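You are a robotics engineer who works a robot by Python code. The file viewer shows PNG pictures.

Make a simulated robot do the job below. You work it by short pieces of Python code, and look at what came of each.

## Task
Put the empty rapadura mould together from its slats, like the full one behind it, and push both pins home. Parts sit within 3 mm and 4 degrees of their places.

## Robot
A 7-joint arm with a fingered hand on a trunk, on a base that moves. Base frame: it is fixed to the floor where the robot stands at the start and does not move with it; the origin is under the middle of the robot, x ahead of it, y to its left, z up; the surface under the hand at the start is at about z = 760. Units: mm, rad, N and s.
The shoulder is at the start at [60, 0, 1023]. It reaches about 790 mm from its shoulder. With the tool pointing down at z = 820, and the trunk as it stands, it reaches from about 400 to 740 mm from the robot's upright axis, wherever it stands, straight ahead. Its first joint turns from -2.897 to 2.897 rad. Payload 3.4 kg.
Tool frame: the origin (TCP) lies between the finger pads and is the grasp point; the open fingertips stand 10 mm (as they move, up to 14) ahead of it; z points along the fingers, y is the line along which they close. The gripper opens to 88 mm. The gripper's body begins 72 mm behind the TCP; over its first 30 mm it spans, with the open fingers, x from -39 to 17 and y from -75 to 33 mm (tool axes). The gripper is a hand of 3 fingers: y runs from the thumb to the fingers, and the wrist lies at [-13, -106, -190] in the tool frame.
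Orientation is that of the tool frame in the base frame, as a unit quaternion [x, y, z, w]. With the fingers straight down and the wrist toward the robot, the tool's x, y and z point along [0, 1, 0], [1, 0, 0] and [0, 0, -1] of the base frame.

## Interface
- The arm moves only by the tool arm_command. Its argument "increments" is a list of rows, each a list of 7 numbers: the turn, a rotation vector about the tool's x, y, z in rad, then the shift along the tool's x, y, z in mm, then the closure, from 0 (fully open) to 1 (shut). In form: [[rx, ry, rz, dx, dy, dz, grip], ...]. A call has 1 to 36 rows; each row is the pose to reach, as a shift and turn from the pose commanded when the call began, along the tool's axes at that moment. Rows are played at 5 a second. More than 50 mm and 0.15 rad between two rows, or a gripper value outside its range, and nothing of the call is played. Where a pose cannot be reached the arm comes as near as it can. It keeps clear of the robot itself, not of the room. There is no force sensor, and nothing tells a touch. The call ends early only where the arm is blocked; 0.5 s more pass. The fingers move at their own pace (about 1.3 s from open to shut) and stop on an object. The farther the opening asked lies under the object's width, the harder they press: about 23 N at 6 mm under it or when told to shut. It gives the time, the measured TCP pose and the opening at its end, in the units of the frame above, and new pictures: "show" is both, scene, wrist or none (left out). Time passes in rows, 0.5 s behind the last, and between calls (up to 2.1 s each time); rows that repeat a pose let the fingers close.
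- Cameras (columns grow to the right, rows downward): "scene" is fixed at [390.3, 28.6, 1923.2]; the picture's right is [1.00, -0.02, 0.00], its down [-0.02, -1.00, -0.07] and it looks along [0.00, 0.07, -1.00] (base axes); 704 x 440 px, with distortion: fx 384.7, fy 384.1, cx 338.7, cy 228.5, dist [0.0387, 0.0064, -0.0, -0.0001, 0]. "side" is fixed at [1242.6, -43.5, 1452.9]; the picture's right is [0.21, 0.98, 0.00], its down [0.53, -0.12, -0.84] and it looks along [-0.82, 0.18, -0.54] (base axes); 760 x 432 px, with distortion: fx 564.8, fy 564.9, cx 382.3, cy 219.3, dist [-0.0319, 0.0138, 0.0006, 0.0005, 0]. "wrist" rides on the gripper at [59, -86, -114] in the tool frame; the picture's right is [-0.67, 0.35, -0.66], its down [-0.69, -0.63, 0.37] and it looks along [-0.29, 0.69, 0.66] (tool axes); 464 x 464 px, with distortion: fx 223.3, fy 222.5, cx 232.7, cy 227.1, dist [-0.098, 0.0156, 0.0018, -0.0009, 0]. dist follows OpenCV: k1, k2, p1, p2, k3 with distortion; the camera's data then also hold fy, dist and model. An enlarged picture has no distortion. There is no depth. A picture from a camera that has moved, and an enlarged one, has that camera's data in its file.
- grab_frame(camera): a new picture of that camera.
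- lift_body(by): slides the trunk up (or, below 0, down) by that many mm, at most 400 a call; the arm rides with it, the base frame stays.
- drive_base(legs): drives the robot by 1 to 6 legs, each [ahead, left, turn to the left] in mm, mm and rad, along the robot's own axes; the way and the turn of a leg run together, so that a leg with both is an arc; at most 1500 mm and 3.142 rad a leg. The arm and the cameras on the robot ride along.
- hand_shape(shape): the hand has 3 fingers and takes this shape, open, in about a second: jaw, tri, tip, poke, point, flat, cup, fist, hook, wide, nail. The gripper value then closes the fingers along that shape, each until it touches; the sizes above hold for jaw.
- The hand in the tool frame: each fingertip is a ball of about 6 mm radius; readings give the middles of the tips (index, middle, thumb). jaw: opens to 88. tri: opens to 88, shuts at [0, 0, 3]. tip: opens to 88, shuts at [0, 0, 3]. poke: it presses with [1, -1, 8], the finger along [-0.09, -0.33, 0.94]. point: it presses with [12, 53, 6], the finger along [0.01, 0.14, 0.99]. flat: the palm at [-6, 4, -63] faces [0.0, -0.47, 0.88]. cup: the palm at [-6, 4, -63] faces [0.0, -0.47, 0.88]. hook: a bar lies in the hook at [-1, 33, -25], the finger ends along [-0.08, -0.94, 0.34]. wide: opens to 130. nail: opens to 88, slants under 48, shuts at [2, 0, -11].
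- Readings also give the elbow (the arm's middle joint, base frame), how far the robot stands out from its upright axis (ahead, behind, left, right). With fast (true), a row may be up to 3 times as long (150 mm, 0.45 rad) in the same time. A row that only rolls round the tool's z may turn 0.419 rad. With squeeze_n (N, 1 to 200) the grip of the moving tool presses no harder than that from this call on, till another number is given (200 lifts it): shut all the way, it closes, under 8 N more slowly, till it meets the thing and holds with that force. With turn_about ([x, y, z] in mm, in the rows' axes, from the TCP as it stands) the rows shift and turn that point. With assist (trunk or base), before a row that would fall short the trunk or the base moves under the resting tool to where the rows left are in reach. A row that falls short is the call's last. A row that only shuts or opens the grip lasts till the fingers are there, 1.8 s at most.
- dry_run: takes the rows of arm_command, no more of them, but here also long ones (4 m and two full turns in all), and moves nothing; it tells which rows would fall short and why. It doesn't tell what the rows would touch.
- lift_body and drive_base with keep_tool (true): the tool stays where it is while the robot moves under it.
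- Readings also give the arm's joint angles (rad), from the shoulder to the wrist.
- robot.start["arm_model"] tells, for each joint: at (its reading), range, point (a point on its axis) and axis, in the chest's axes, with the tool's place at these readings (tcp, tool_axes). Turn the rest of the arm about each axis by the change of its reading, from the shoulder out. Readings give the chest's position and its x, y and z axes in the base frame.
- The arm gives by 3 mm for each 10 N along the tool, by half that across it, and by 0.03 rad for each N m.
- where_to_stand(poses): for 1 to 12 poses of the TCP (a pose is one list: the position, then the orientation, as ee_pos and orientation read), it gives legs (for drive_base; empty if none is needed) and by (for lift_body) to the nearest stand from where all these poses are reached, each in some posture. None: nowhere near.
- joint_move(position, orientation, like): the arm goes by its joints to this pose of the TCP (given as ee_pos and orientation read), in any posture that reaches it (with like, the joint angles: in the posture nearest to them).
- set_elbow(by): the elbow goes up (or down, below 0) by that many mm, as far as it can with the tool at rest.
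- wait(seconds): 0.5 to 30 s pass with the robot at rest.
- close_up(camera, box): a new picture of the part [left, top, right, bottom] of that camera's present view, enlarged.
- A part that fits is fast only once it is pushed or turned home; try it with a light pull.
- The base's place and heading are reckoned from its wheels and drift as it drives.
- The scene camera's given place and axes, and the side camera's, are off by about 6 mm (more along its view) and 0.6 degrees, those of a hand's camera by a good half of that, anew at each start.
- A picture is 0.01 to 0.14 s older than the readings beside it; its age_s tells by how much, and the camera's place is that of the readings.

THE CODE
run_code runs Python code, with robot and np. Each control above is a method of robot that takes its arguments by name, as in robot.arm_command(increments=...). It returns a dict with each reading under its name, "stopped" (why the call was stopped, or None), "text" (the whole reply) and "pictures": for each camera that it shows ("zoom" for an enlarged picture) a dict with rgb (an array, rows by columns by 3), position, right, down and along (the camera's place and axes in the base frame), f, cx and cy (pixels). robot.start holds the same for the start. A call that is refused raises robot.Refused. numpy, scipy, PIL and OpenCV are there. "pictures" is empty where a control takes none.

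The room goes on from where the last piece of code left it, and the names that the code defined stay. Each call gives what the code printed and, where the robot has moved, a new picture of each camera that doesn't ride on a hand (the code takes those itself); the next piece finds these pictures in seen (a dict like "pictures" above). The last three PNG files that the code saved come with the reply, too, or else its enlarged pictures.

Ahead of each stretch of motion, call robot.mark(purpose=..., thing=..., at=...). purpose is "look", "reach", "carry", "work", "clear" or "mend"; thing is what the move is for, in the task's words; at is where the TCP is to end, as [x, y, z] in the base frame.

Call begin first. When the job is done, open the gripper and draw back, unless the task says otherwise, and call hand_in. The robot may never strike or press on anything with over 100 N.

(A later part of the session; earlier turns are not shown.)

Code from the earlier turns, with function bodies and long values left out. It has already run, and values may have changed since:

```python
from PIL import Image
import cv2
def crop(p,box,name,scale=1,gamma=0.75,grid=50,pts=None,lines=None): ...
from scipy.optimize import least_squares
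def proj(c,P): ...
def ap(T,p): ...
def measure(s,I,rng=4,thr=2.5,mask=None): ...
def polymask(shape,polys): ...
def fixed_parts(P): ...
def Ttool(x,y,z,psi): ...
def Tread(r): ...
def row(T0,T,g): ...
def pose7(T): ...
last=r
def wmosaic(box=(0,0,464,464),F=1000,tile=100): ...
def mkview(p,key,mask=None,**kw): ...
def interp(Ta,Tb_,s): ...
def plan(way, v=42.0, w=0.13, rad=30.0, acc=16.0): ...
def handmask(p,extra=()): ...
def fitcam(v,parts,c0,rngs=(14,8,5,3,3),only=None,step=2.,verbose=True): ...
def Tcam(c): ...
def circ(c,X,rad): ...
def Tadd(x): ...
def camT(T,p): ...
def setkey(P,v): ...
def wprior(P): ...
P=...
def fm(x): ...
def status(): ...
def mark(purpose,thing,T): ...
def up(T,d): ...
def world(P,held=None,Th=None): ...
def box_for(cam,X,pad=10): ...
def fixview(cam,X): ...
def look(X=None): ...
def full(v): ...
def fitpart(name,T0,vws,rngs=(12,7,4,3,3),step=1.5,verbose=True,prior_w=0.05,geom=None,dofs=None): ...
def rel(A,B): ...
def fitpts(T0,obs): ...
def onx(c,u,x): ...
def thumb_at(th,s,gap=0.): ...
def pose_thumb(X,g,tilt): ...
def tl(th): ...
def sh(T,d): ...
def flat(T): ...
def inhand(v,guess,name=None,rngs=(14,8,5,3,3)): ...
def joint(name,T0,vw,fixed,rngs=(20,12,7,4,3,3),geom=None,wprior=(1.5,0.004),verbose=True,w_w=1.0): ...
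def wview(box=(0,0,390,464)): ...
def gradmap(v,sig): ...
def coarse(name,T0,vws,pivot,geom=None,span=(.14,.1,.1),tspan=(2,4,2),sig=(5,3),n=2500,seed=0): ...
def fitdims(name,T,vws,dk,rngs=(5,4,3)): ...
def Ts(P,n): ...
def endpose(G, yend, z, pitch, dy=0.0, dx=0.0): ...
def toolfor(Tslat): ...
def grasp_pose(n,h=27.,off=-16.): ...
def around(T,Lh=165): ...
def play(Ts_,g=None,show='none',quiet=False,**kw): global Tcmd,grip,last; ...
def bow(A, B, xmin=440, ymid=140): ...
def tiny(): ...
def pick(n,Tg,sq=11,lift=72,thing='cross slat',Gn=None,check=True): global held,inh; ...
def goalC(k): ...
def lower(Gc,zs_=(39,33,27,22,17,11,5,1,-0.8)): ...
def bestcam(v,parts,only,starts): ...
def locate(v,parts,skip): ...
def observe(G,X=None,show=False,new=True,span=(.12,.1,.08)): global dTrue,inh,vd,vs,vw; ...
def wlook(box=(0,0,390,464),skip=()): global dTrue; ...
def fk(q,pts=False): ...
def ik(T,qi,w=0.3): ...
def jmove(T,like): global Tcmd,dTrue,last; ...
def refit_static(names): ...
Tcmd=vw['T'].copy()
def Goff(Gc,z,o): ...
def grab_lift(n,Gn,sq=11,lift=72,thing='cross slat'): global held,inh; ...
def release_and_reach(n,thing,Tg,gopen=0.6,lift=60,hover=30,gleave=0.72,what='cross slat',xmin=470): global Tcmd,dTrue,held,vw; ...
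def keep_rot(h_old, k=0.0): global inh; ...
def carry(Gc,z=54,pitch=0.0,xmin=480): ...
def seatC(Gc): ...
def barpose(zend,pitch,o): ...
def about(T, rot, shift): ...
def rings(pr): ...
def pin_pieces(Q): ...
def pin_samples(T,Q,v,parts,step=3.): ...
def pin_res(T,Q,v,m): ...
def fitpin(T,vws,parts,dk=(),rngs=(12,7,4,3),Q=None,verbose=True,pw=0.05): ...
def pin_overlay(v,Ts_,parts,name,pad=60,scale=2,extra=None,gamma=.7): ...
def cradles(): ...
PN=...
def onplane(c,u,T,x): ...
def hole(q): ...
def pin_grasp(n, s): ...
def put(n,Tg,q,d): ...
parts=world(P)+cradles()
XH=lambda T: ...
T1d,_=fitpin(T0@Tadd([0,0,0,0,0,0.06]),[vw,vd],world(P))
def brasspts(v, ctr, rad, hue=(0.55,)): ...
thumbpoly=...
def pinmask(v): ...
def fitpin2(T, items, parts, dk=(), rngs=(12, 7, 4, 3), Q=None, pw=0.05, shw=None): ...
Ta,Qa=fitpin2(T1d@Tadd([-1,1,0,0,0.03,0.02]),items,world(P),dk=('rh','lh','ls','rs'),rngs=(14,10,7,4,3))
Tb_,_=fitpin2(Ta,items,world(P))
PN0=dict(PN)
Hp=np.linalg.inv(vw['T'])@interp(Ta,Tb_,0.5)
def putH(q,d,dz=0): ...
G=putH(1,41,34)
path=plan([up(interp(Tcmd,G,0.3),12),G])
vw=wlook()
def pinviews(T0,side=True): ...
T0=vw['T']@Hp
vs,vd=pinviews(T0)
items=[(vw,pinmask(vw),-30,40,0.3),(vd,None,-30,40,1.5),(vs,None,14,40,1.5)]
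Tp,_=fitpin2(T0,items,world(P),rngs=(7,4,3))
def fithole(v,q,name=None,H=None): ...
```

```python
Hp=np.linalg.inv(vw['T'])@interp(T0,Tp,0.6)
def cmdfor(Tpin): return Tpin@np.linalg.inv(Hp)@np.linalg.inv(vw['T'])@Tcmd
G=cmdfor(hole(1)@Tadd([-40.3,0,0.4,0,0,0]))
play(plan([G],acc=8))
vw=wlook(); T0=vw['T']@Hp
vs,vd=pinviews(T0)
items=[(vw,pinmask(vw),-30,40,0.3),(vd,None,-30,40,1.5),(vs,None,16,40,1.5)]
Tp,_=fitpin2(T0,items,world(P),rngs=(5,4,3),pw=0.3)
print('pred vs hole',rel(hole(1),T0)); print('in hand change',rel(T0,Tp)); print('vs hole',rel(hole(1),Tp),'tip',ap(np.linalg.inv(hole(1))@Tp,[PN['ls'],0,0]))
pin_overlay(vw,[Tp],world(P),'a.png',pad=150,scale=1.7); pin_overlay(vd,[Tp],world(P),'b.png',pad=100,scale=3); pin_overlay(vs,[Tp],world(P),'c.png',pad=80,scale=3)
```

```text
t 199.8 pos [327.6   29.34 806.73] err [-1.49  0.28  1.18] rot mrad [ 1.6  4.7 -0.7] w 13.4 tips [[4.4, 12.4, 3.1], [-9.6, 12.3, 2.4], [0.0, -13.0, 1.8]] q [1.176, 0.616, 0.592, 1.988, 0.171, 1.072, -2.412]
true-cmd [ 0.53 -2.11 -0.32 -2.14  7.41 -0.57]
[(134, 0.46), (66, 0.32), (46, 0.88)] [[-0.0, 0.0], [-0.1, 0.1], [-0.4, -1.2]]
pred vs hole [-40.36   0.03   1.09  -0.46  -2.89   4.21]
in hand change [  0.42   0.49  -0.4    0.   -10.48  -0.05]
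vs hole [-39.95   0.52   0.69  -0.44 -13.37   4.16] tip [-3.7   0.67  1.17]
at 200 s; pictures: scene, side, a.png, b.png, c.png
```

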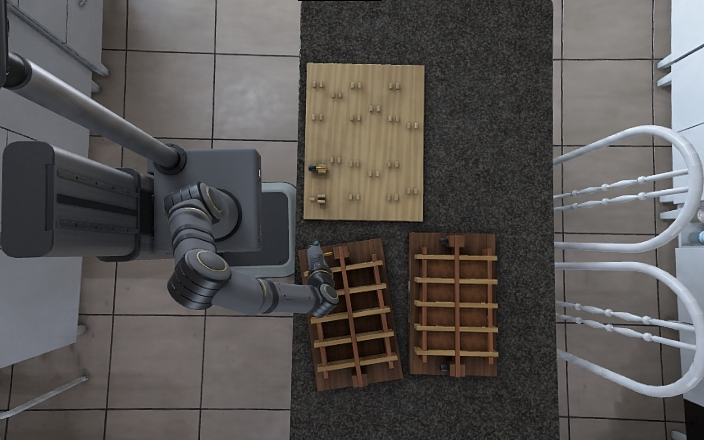

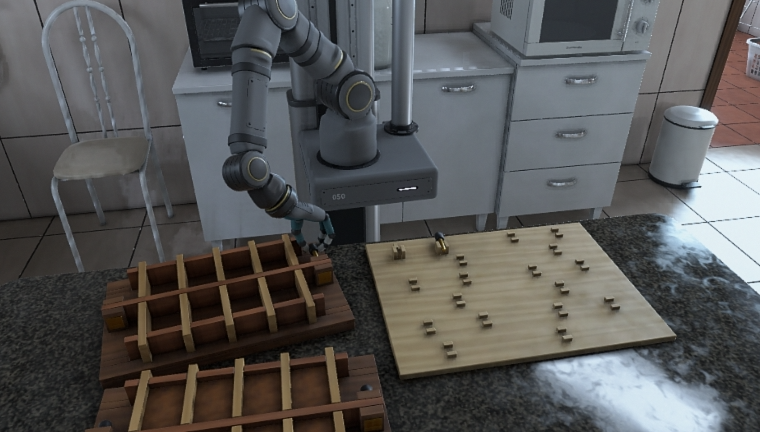

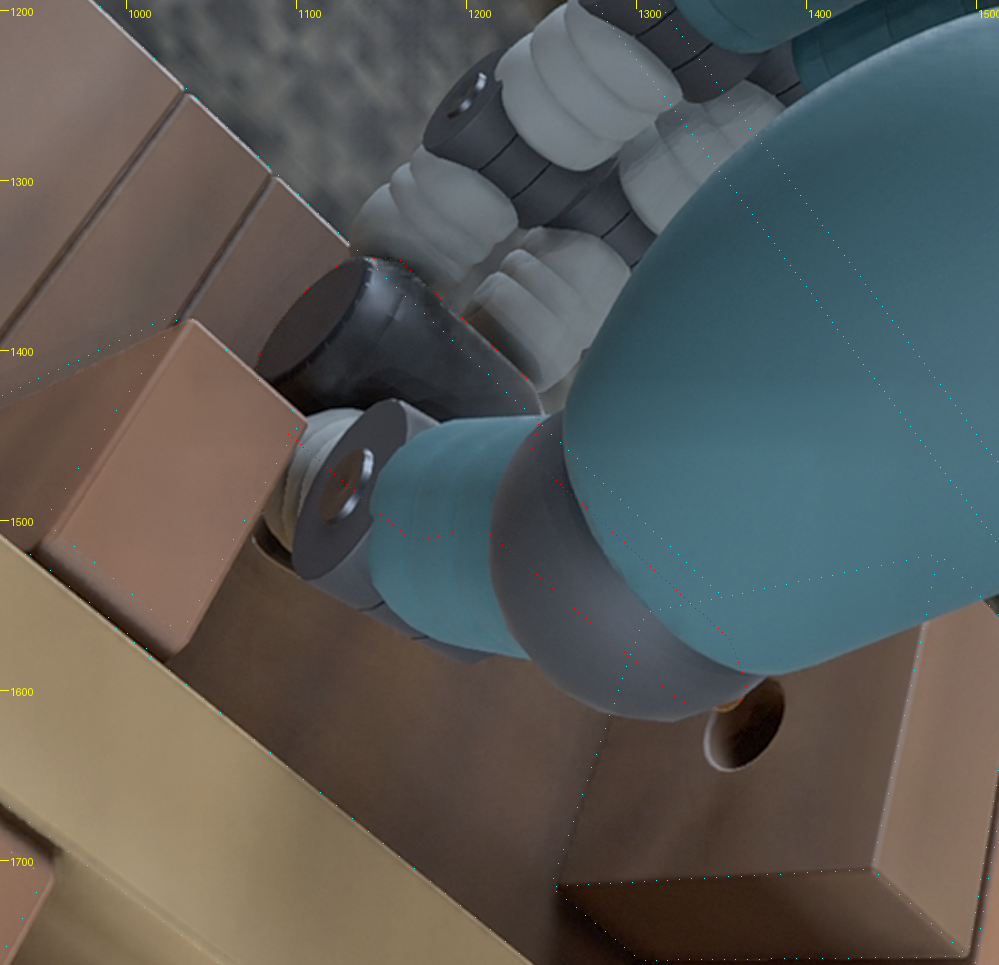

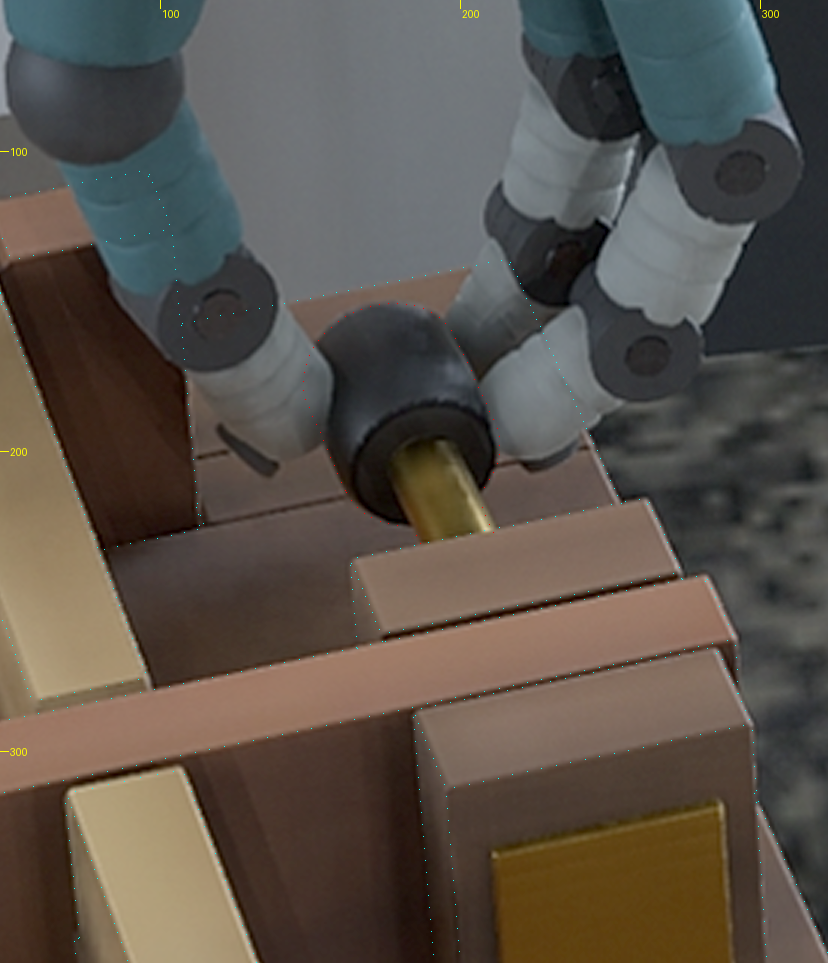

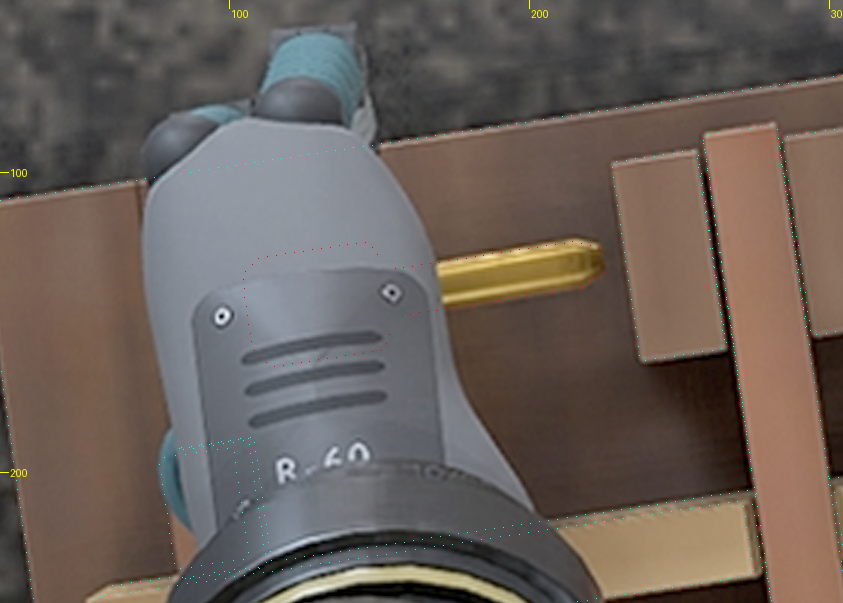

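```python
Hp=np.linalg.inv(vw['T'])@interp(T0,Tp,0.7)
mark('work','first pin',putH(1,0))
path=[cmdfor(hole(1)@Tadd([-d,0,0,0,0,0])) for d in (38.5,35.5,31.5,27,22.5,18.5,15.5)]
play(path)
vw=wlook(); T0=vw['T']@Hp
vs,vd=pinviews(T0)
items=[(vw,pinmask(vw),-30,40,0.3),(vd,None,-30,40,1.5)]
Tp,_=fitpin2(T0,items,world(P),rngs=(7,4,3),pw=0.3)
print('pred vs hole',rel(hole(1),T0)); print('in hand change',rel(T0,Tp)); print('vs hole',rel(hole(1),Tp))
pin_overlay(vw,[Tp],world(P),'a.png',pad=150,scale=1.7); pin_overlay(vd,[Tp],world(P),'b.png',pad=100,scale=3); pin_overlay(vs,[Tp],world(P),'c.png',pad=80,scale=3)
```

```text
t 201.6 pos [351.61  32.29 807.02] err [-1.97  0.48  2.14] rot mrad [ 3.9  4.6 -6.5] w 13.4 tips [[4.4, 12.4, 3.1], [-9.6, 12.3, 2.4], [0.0, -13.0, 1.8]] q [1.112, 0.668, 0.586, 1.902, 0.166, 1.086, -2.347]
true-cmd [ 1.04 -1.9  -0.37 -2.44  6.46  3.62]
[(136, 0.32), (47, 0.47)] [[0.0, -0.0], [-0.4, 0.3]]
pred vs hole [-16.01   0.16   0.05   0.31  -0.95  -4.19]
in hand change [ 0.19  0.36 -0.31  0.09  3.27 23.04]
vs hole [-15.82   0.51  -0.26   0.39   2.31  18.86]
at 202 s; pictures: scene, side, a.png, b.png, c.png
```

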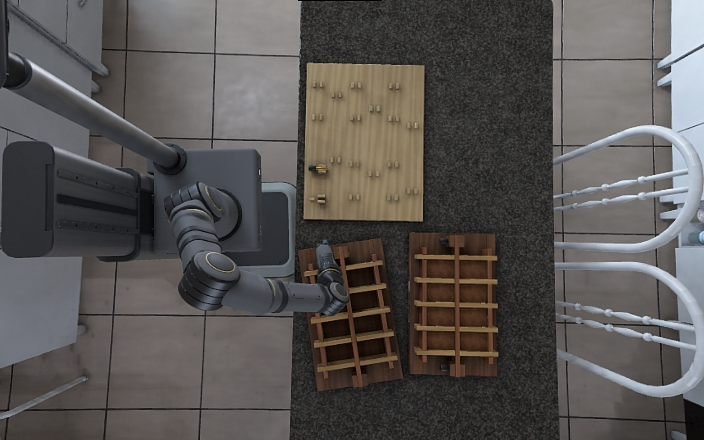

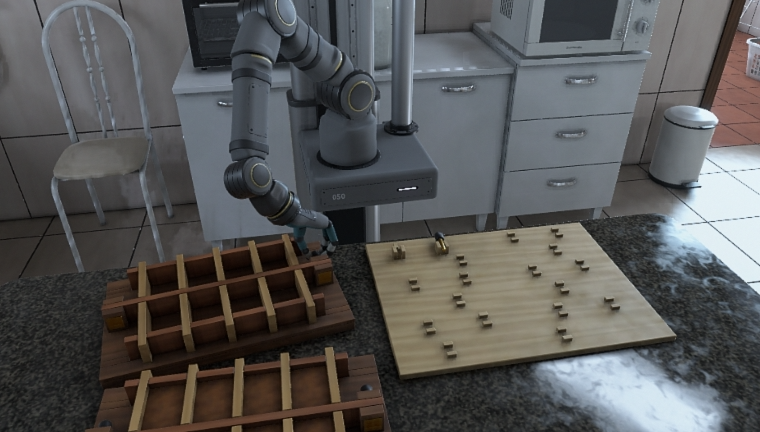

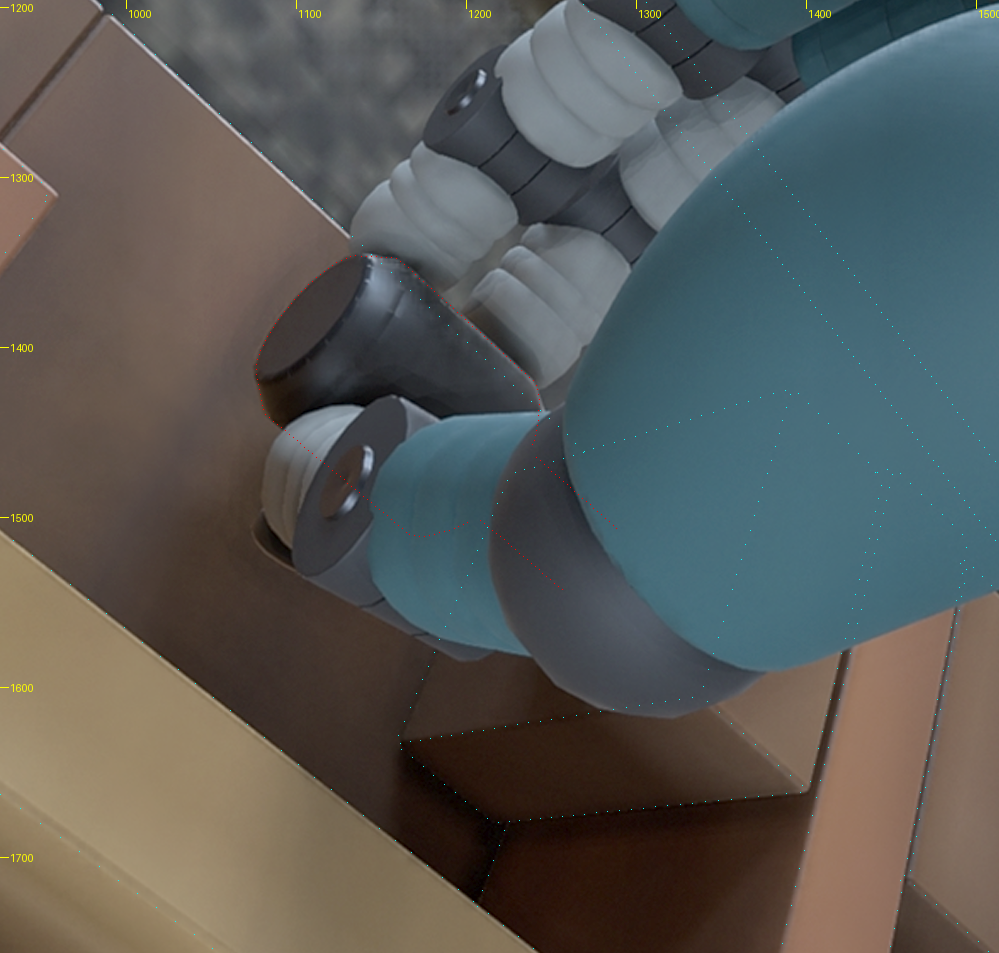

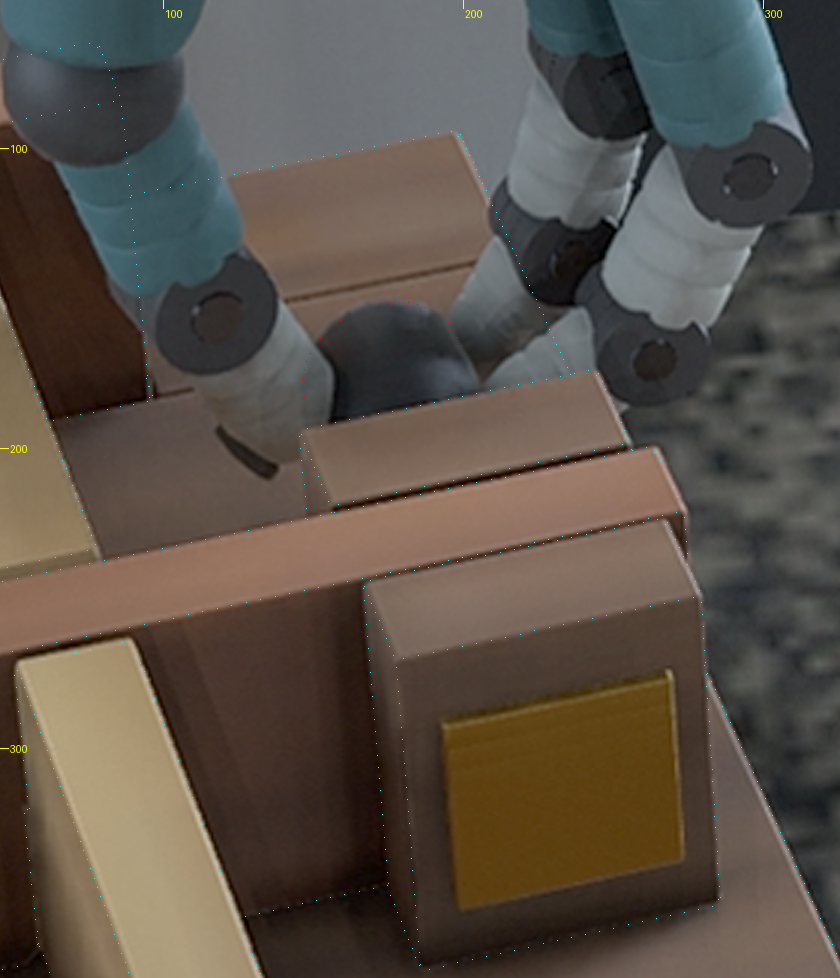

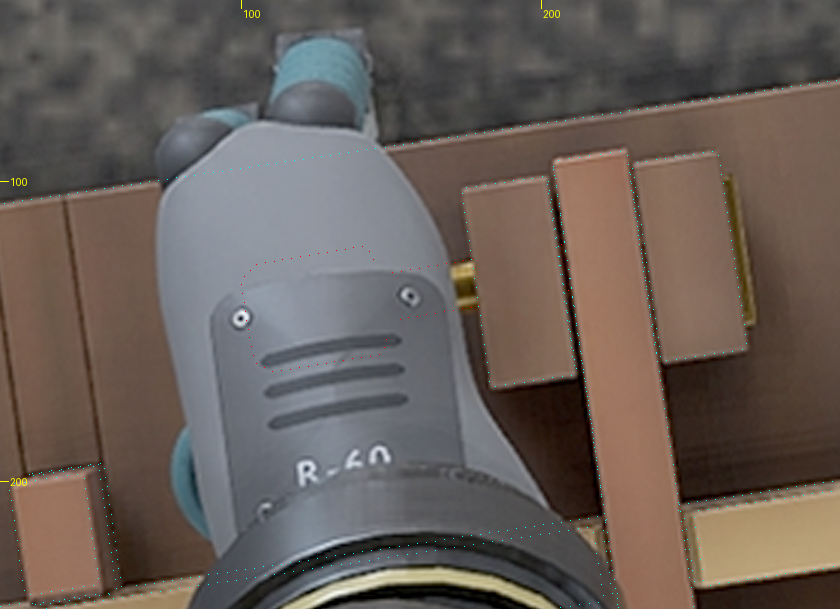

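```python
path=[cmdfor(hole(1)@Tadd([-d,-0.1,0,0,0,0])) for d in (14,11.5,9,6.5,4.6)]
play(path)
vw=wlook(); T0=vw['T']@Hp
vs,vd=pinviews(T0)
items=[(vw,pinmask(vw),-30,40,0.3),(vd,None,-30,40,1.5)]
Tp,_=fitpin2(T0,items,world(P),rngs=(10,7,4,3),pw=0.3)
print('pred vs hole',rel(hole(1),T0)); print('in hand change',rel(T0,Tp)); print('vs hole',rel(hole(1),Tp))
pin_overlay(vw,[Tp],world(P),'a.png',pad=150,scale=1.7); pin_overlay(vd,[Tp],world(P),'b.png',pad=100,scale=3); pin_overlay(vs,[Tp],world(P),'c.png',pad=80,scale=3)
```

```text
t 202.9 pos [364.31  32.96 805.8 ] err [-0.62  0.03  0.97] rot mrad [ 2.3  3.5 -0.7] w 13.4 tips [[4.4, 12.4, 3.1], [-9.6, 12.3, 2.4], [0.0, -13.0, 1.8]] q [1.082, 0.696, 0.586, 1.855, 0.157, 1.098, -2.327]
true-cmd [ 0.48 -1.92 -0.35 -2.48  4.55 -0.64]
[(136, 0.33), (30, 0.28)] [[0.0, -0.0], [-0.4, 1.0]]
pred vs hole [-4.03 -0.06  0.02  0.01 -1.91  4.26]
in hand change [ 0.17  0.21 -0.42 -0.26 24.22 17.11]
vs hole [-3.85  0.15 -0.4  -0.32 22.31 21.37]
at 203 s; pictures: scene, side, a.png, b.png, c.png
```

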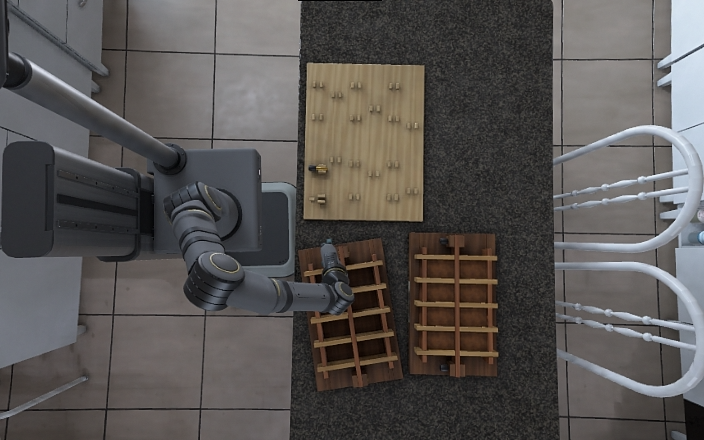

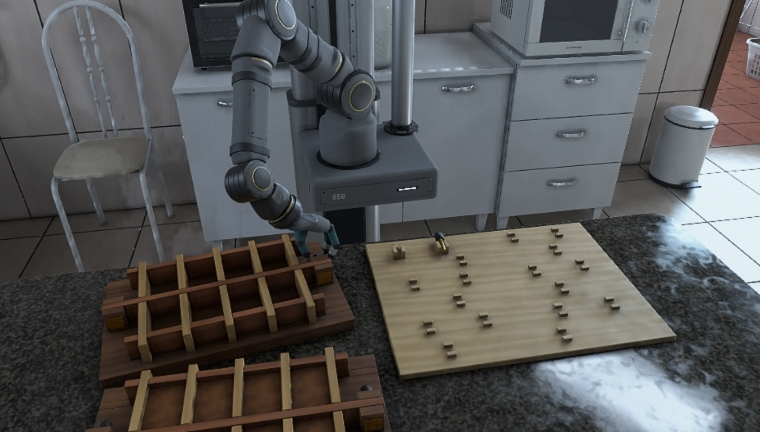

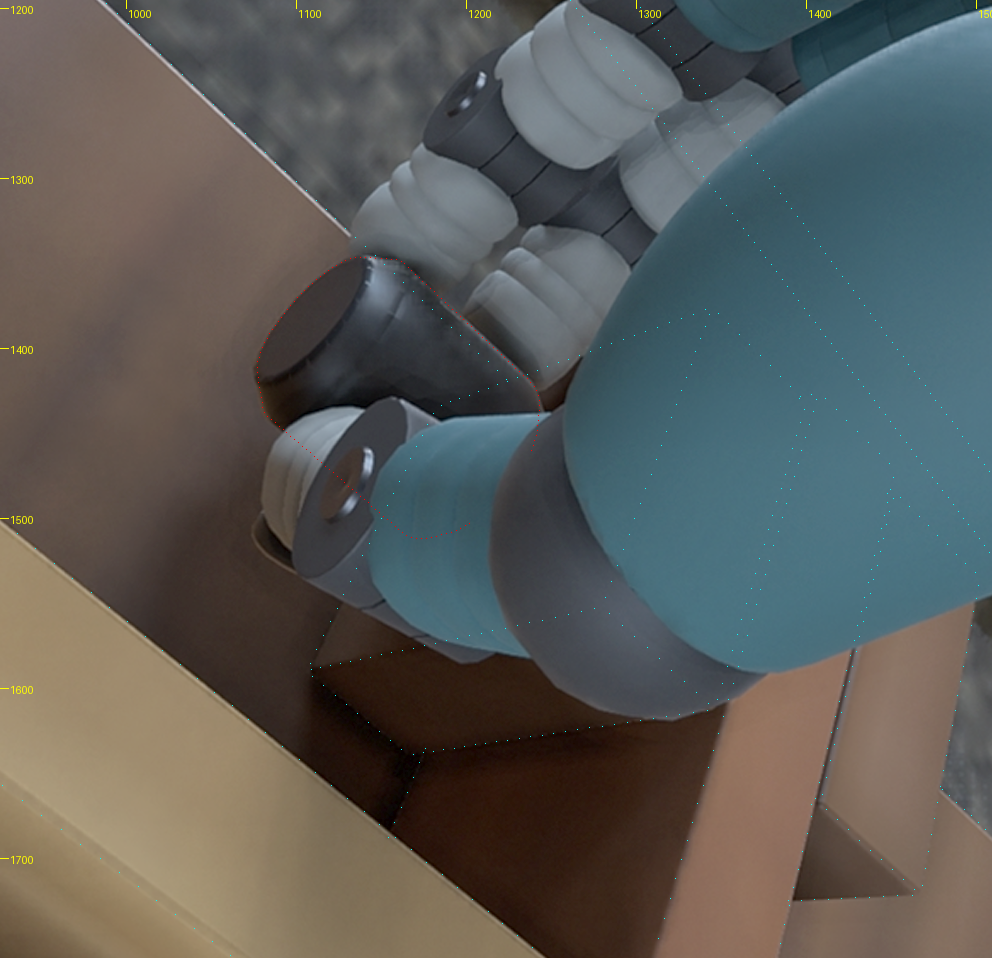

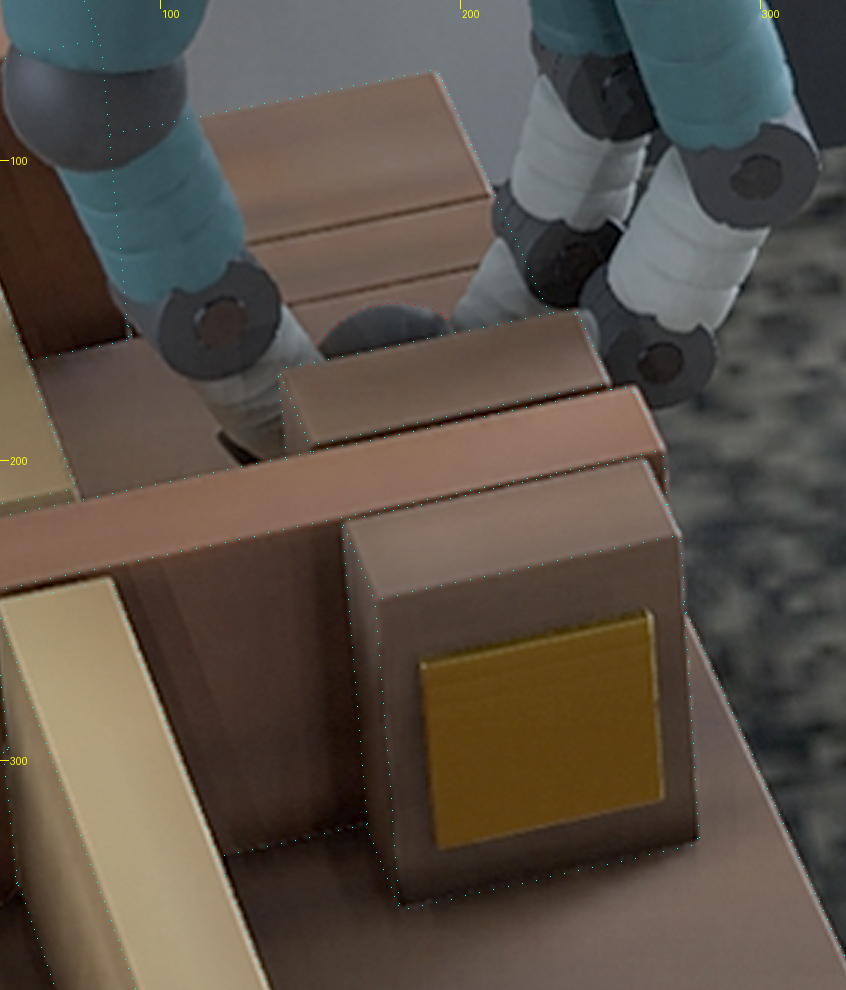

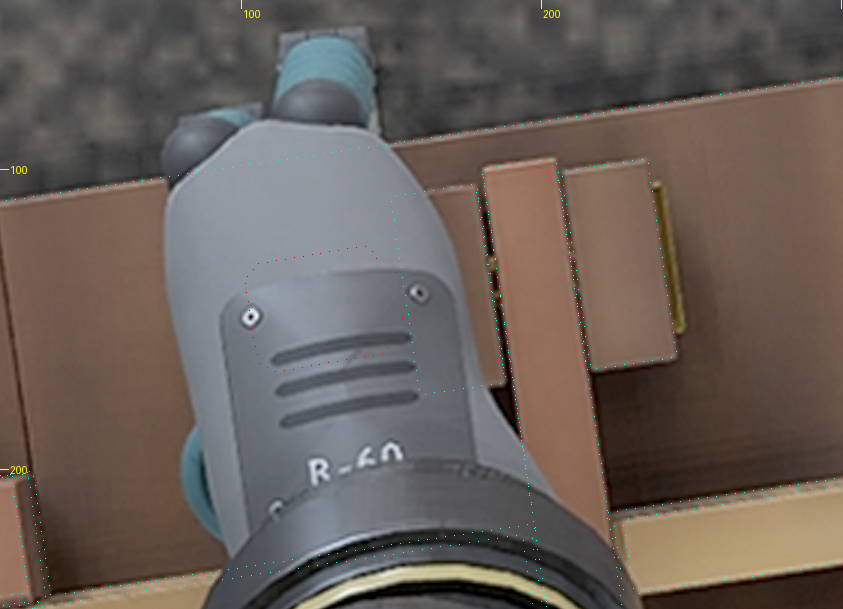

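```python
def mv(T,q,d): return sh(T,hole(q)[:3,:3]@np.array(d,float))
A=Tcmd.copy()
mark('work','first pin',mv(A,1,[-20,-4.9,-1.3]))
path=[A,mv(A,1,[-5,-0.3,0]),mv(A,1,[-14,-0.5,-0.4]),mv(A,1,[-23,-0.8,-0.9]),mv(A,1,[-27.5,-2.5,-1.3]),mv(A,1,[-27.5,-4.9,-1.3]),mv(A,1,[-26.5,-4.9,-1.3])]
play(path,g=[0.74,0.74,0.74,0.74,0.82,0.97,0.99])
vw=wlook()
def pinpose(q,d0,extra=(),side=True,masks=None,tag=True):
    # pin in its hole: only its depth is fitted
    out=[]
    T0=hole(q)@Tadd([-d0,0,-0.3,0,0,0]); vs,vd=pinviews(T0)
    return T0,vs,vd
T0,vs,vd=pinpose(1,3.9)
print('tool in hole frame',(np.linalg.inv(hole(1))@vw['T'])[:3,3])
tips=lambda:np.array(last['tips']) if 'tips' in last else None
print([k for k in last])
pin_overlay(vw,[T0],world(P),'a.png',pad=200,scale=1.7); pin_overlay(vd,[T0],world(P),'b.png',pad=100,scale=3); pin_overlay(vs,[T0],world(P),'c.png',pad=80,scale=3)
```

```text
t 205.8 pos [338.89  25.12 805.22] err [-0.36  0.35  1.69] rot mrad [ 2.3  3.5 -0.7] w 0.2 tips [[4.4, 4.0, 4.2], [-9.8, 3.6, 4.1], [0.2, -5.7, 2.6]] q [1.147, 0.653, 0.581, 1.934, 0.157, 1.087, -2.388]
true-cmd [ 0.51 -2.05 -0.12 -2.76  4.94 -0.69]
tool in hole frame [-43.99  -4.43   3.62]
['stopped', 'text', 'clock', 'ee_pos', 'orientation', 'grip_width', 'shape', 'fingertips', 'joint angles', 'elbow', "joints allow a turn about the tool's z of", 'trunk travel left (down, up)', 'robot x, y, heading', 'stands out', 'chest position', 'chest axes', 'pictures']
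at 206 s; pictures: scene, side, a.png, b.png, c.png
```

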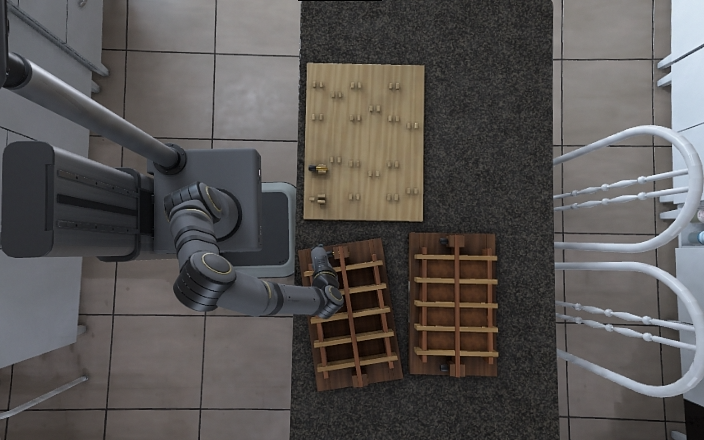

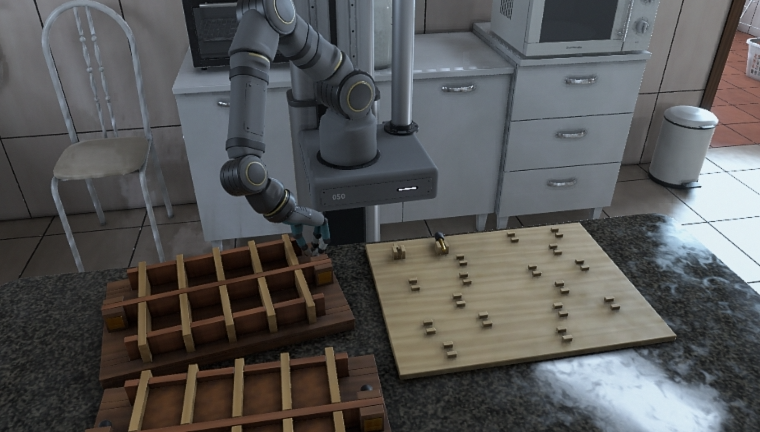

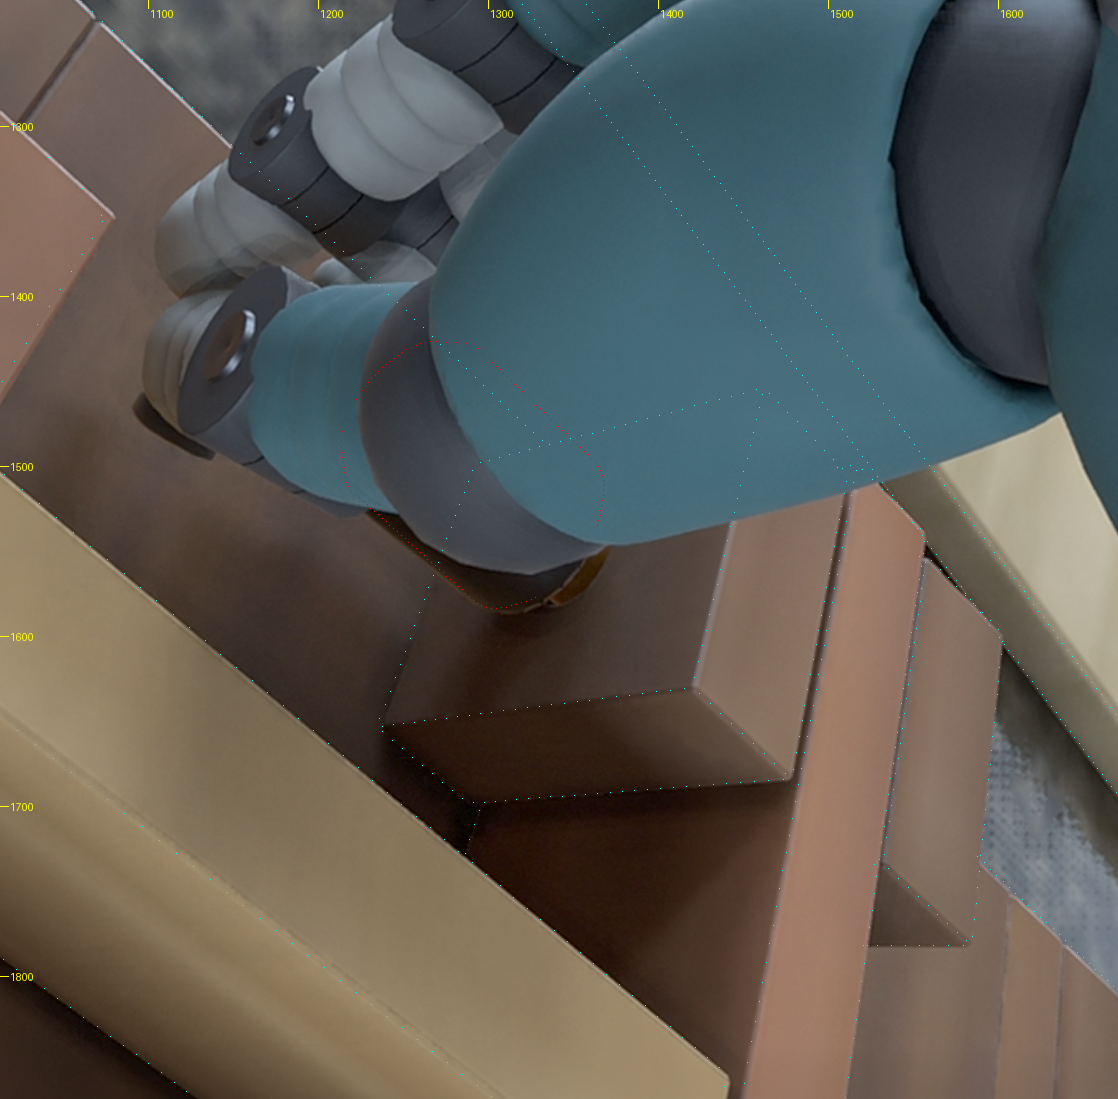

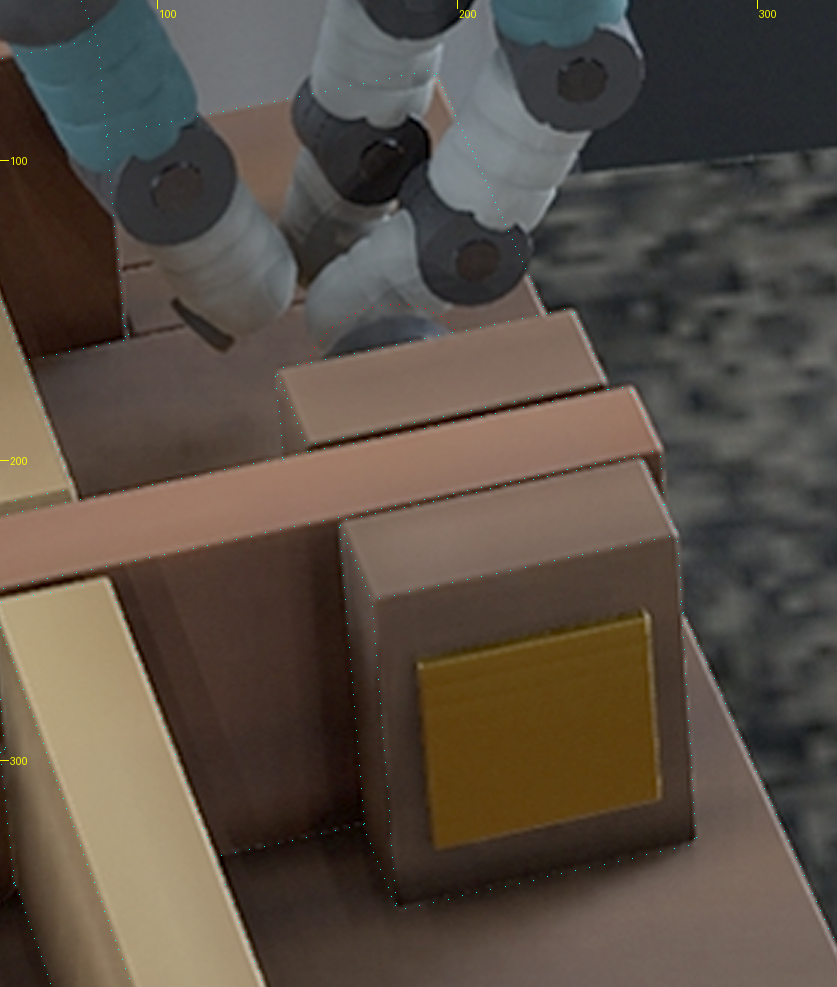

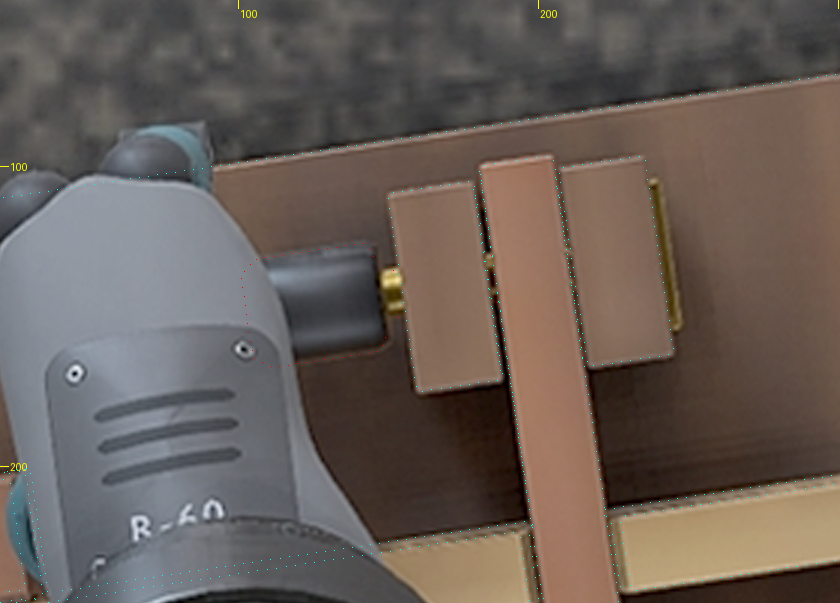

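```python
A=Tcmd.copy()
play([mv(A,1,[2,1,0]),mv(A,1,[4,1.3,0]),mv(A,1,[6,1.3,0]),mv(A,1,[7.5,1.3,0]),mv(A,1,[8.5,1.3,0])])
vw=wlook()
def report(q,d0,sc=4):
    global vs,vd
    T0,vs,vd=pinpose(q,d0)
    Th=np.linalg.inv(hole(q))@vw['T']
    print('tool in hole frame',Th[:3,3],'tips',ap(Th,np.array(last['fingertips'])).round(1).tolist())
    pin_overlay(vw,[T0],world(P),'a.png',pad=120,scale=2); pin_overlay(vd,[T0],world(P),'b.png',pad=70,scale=sc); pin_overlay(vs,[T0],world(P),'c.png',pad=60,scale=sc)
report(1,0)
```

```text
t 207.1 pos [346.2   28.1  804.42] err [-1.32  0.99  0.88] rot mrad [ 4.3  3.6 -0.7] w 0.2 tips [[4.8, 1.8, 3.4], [-8.9, 0.6, 1.3], [-0.5, -3.9, 1.9]] q [1.127, 0.667, 0.583, 1.911, 0.157, 1.091, -2.368]
true-cmd [ 1.83 -1.98 -0.52 -1.91  2.68 -0.03]
tool in hole frame [-36.82  -3.05   4.01] tips [[-41.6, -1.2, 0.6], [-27.9, -2.5, 2.7], [-36.3, -7.0, 2.1]]
at 207 s; pictures: scene, side, a.png, b.png, c.png
```

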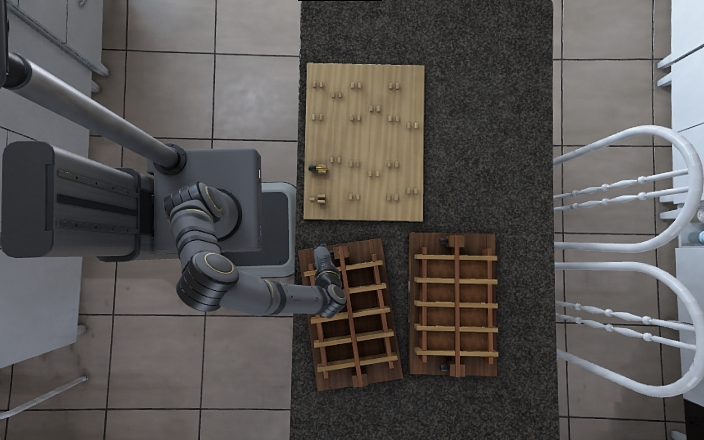

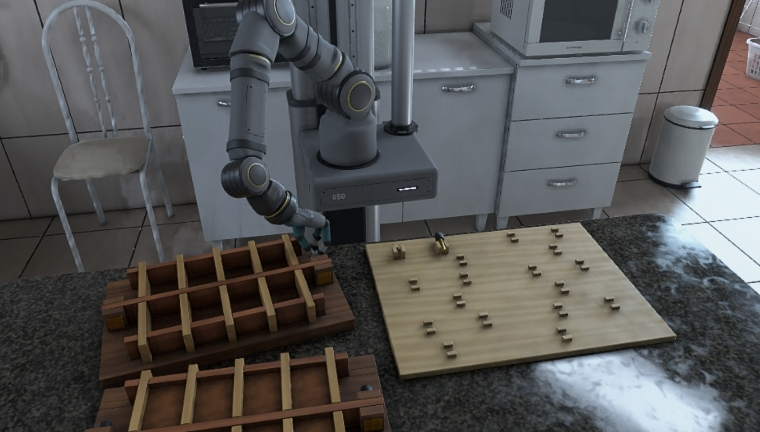

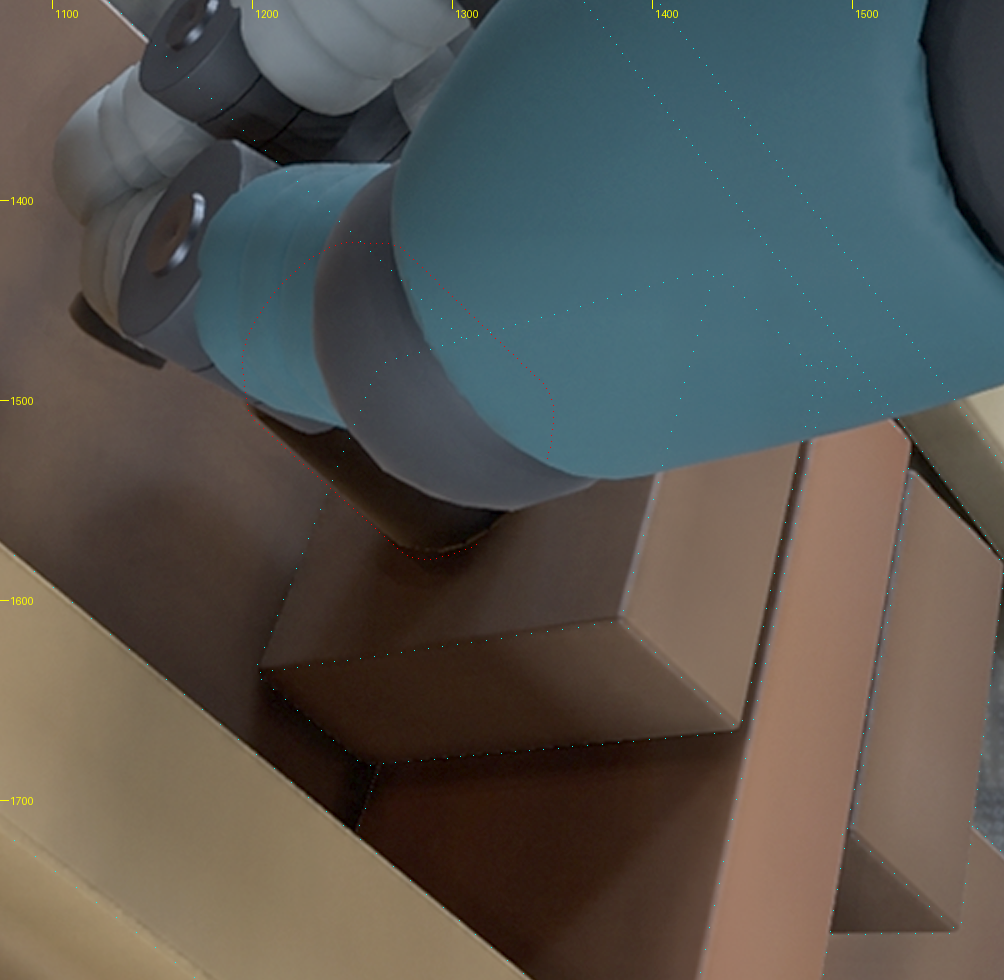

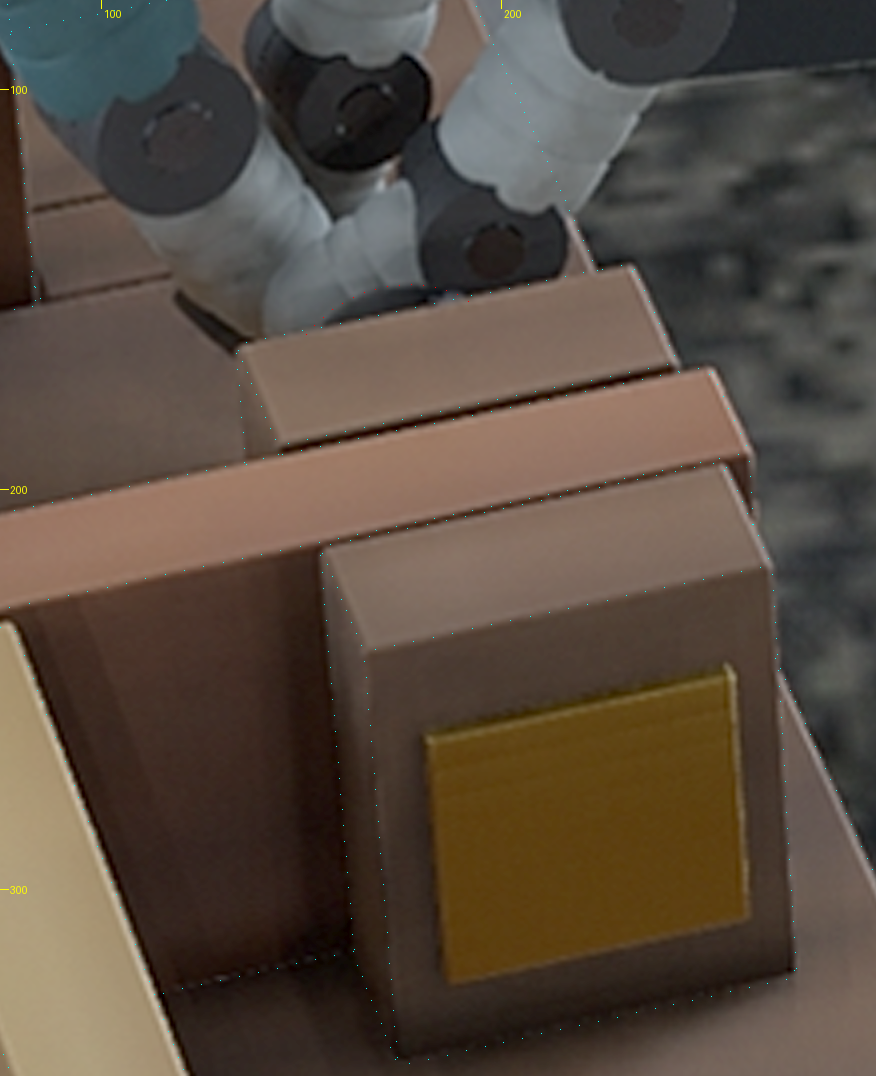

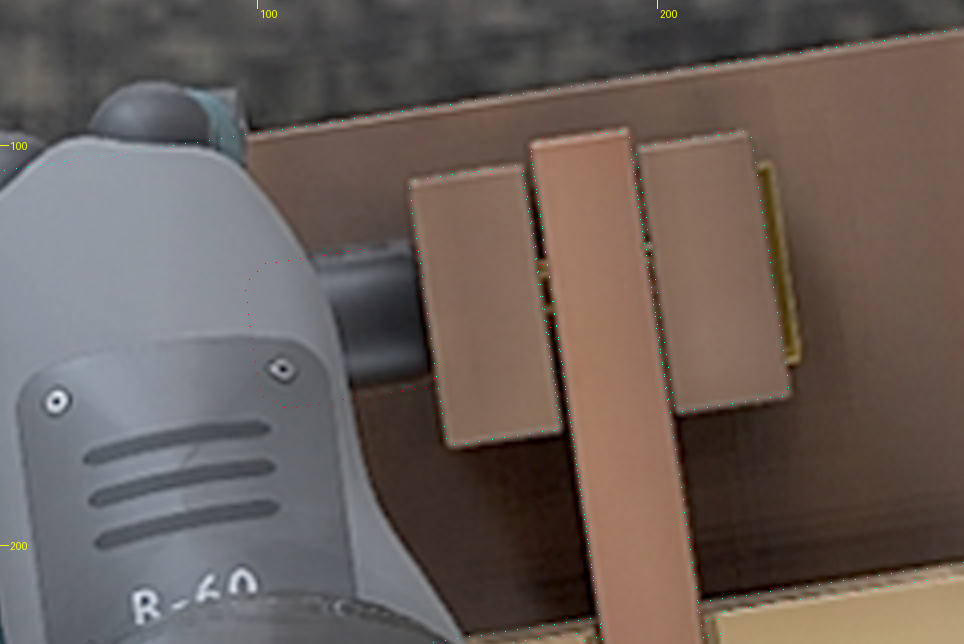

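```python
crop(vw['p'],(1180,1470,1360,1610),'d.png',scale=6,gamma=.45,grid=20)
vw_prev,vs_prev,vd_prev=vw,vs,vd
A=Tcmd.copy()
play([mv(A,1,[1,0.3,-0.3]),mv(A,1,[2,0.6,-0.6])])
vw=wlook(); report(1,0)
crop(vw['p'],(1180,1470,1360,1610),'b.png',scale=6,gamma=.45,grid=20)
I=Image.new('RGB',(1080,1680)); I.paste(Image.open('d.png'),(0,0)); I.paste(Image.open('b.png'),(0,840)); I.save('b.png')
def shiftbetween(v0,v1,box):
    l,t,r,b=box; a=cv2.cvtColor(v0['p']['rgb'][t:b,l:r].astype(np.uint8),cv2.COLOR_RGB2GRAY).astype(np.float32); c=cv2.cvtColor(v1['p']['rgb'][t:b,l:r].astype(np.uint8),cv2.COLOR_RGB2GRAY).astype(np.float32)
    M=np.eye(2,3,dtype=np.float32); cv2.findTransformECC(a,c,M,cv2.MOTION_TRANSLATION); return M[:,2]
print(vs['p']['rgb'].shape,vs_prev['p']['rgb'].shape,shiftbetween(vs_prev,vs,(150,90,240,180)))
```

```text
t 207.8 pos [346.39  27.2  805.52] err [-3.03 -0.76  2.58] rot mrad [4.2 5.6 1.3] w 0.2 tips [[4.8, 1.8, 3.4], [-8.4, 0.6, 1.6], [-0.5, -3.9, 1.9]] q [1.122, 0.67, 0.581, 1.908, 0.155, 1.091, -2.365]
true-cmd [ 3.37 -2.05 -0.99 -2.45  3.94 -0.52]
tool in hole frame [-36.36  -2.52   3.87] tips [[-41.1, -0.7, 0.5], [-28.0, -1.9, 2.3], [-35.9, -6.4, 2.0]]
(440, 701, 3) (440, 701, 3) [ 0.02 -0.02]
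at 208 s; pictures: scene, side, a.png, c.png, b.png
```

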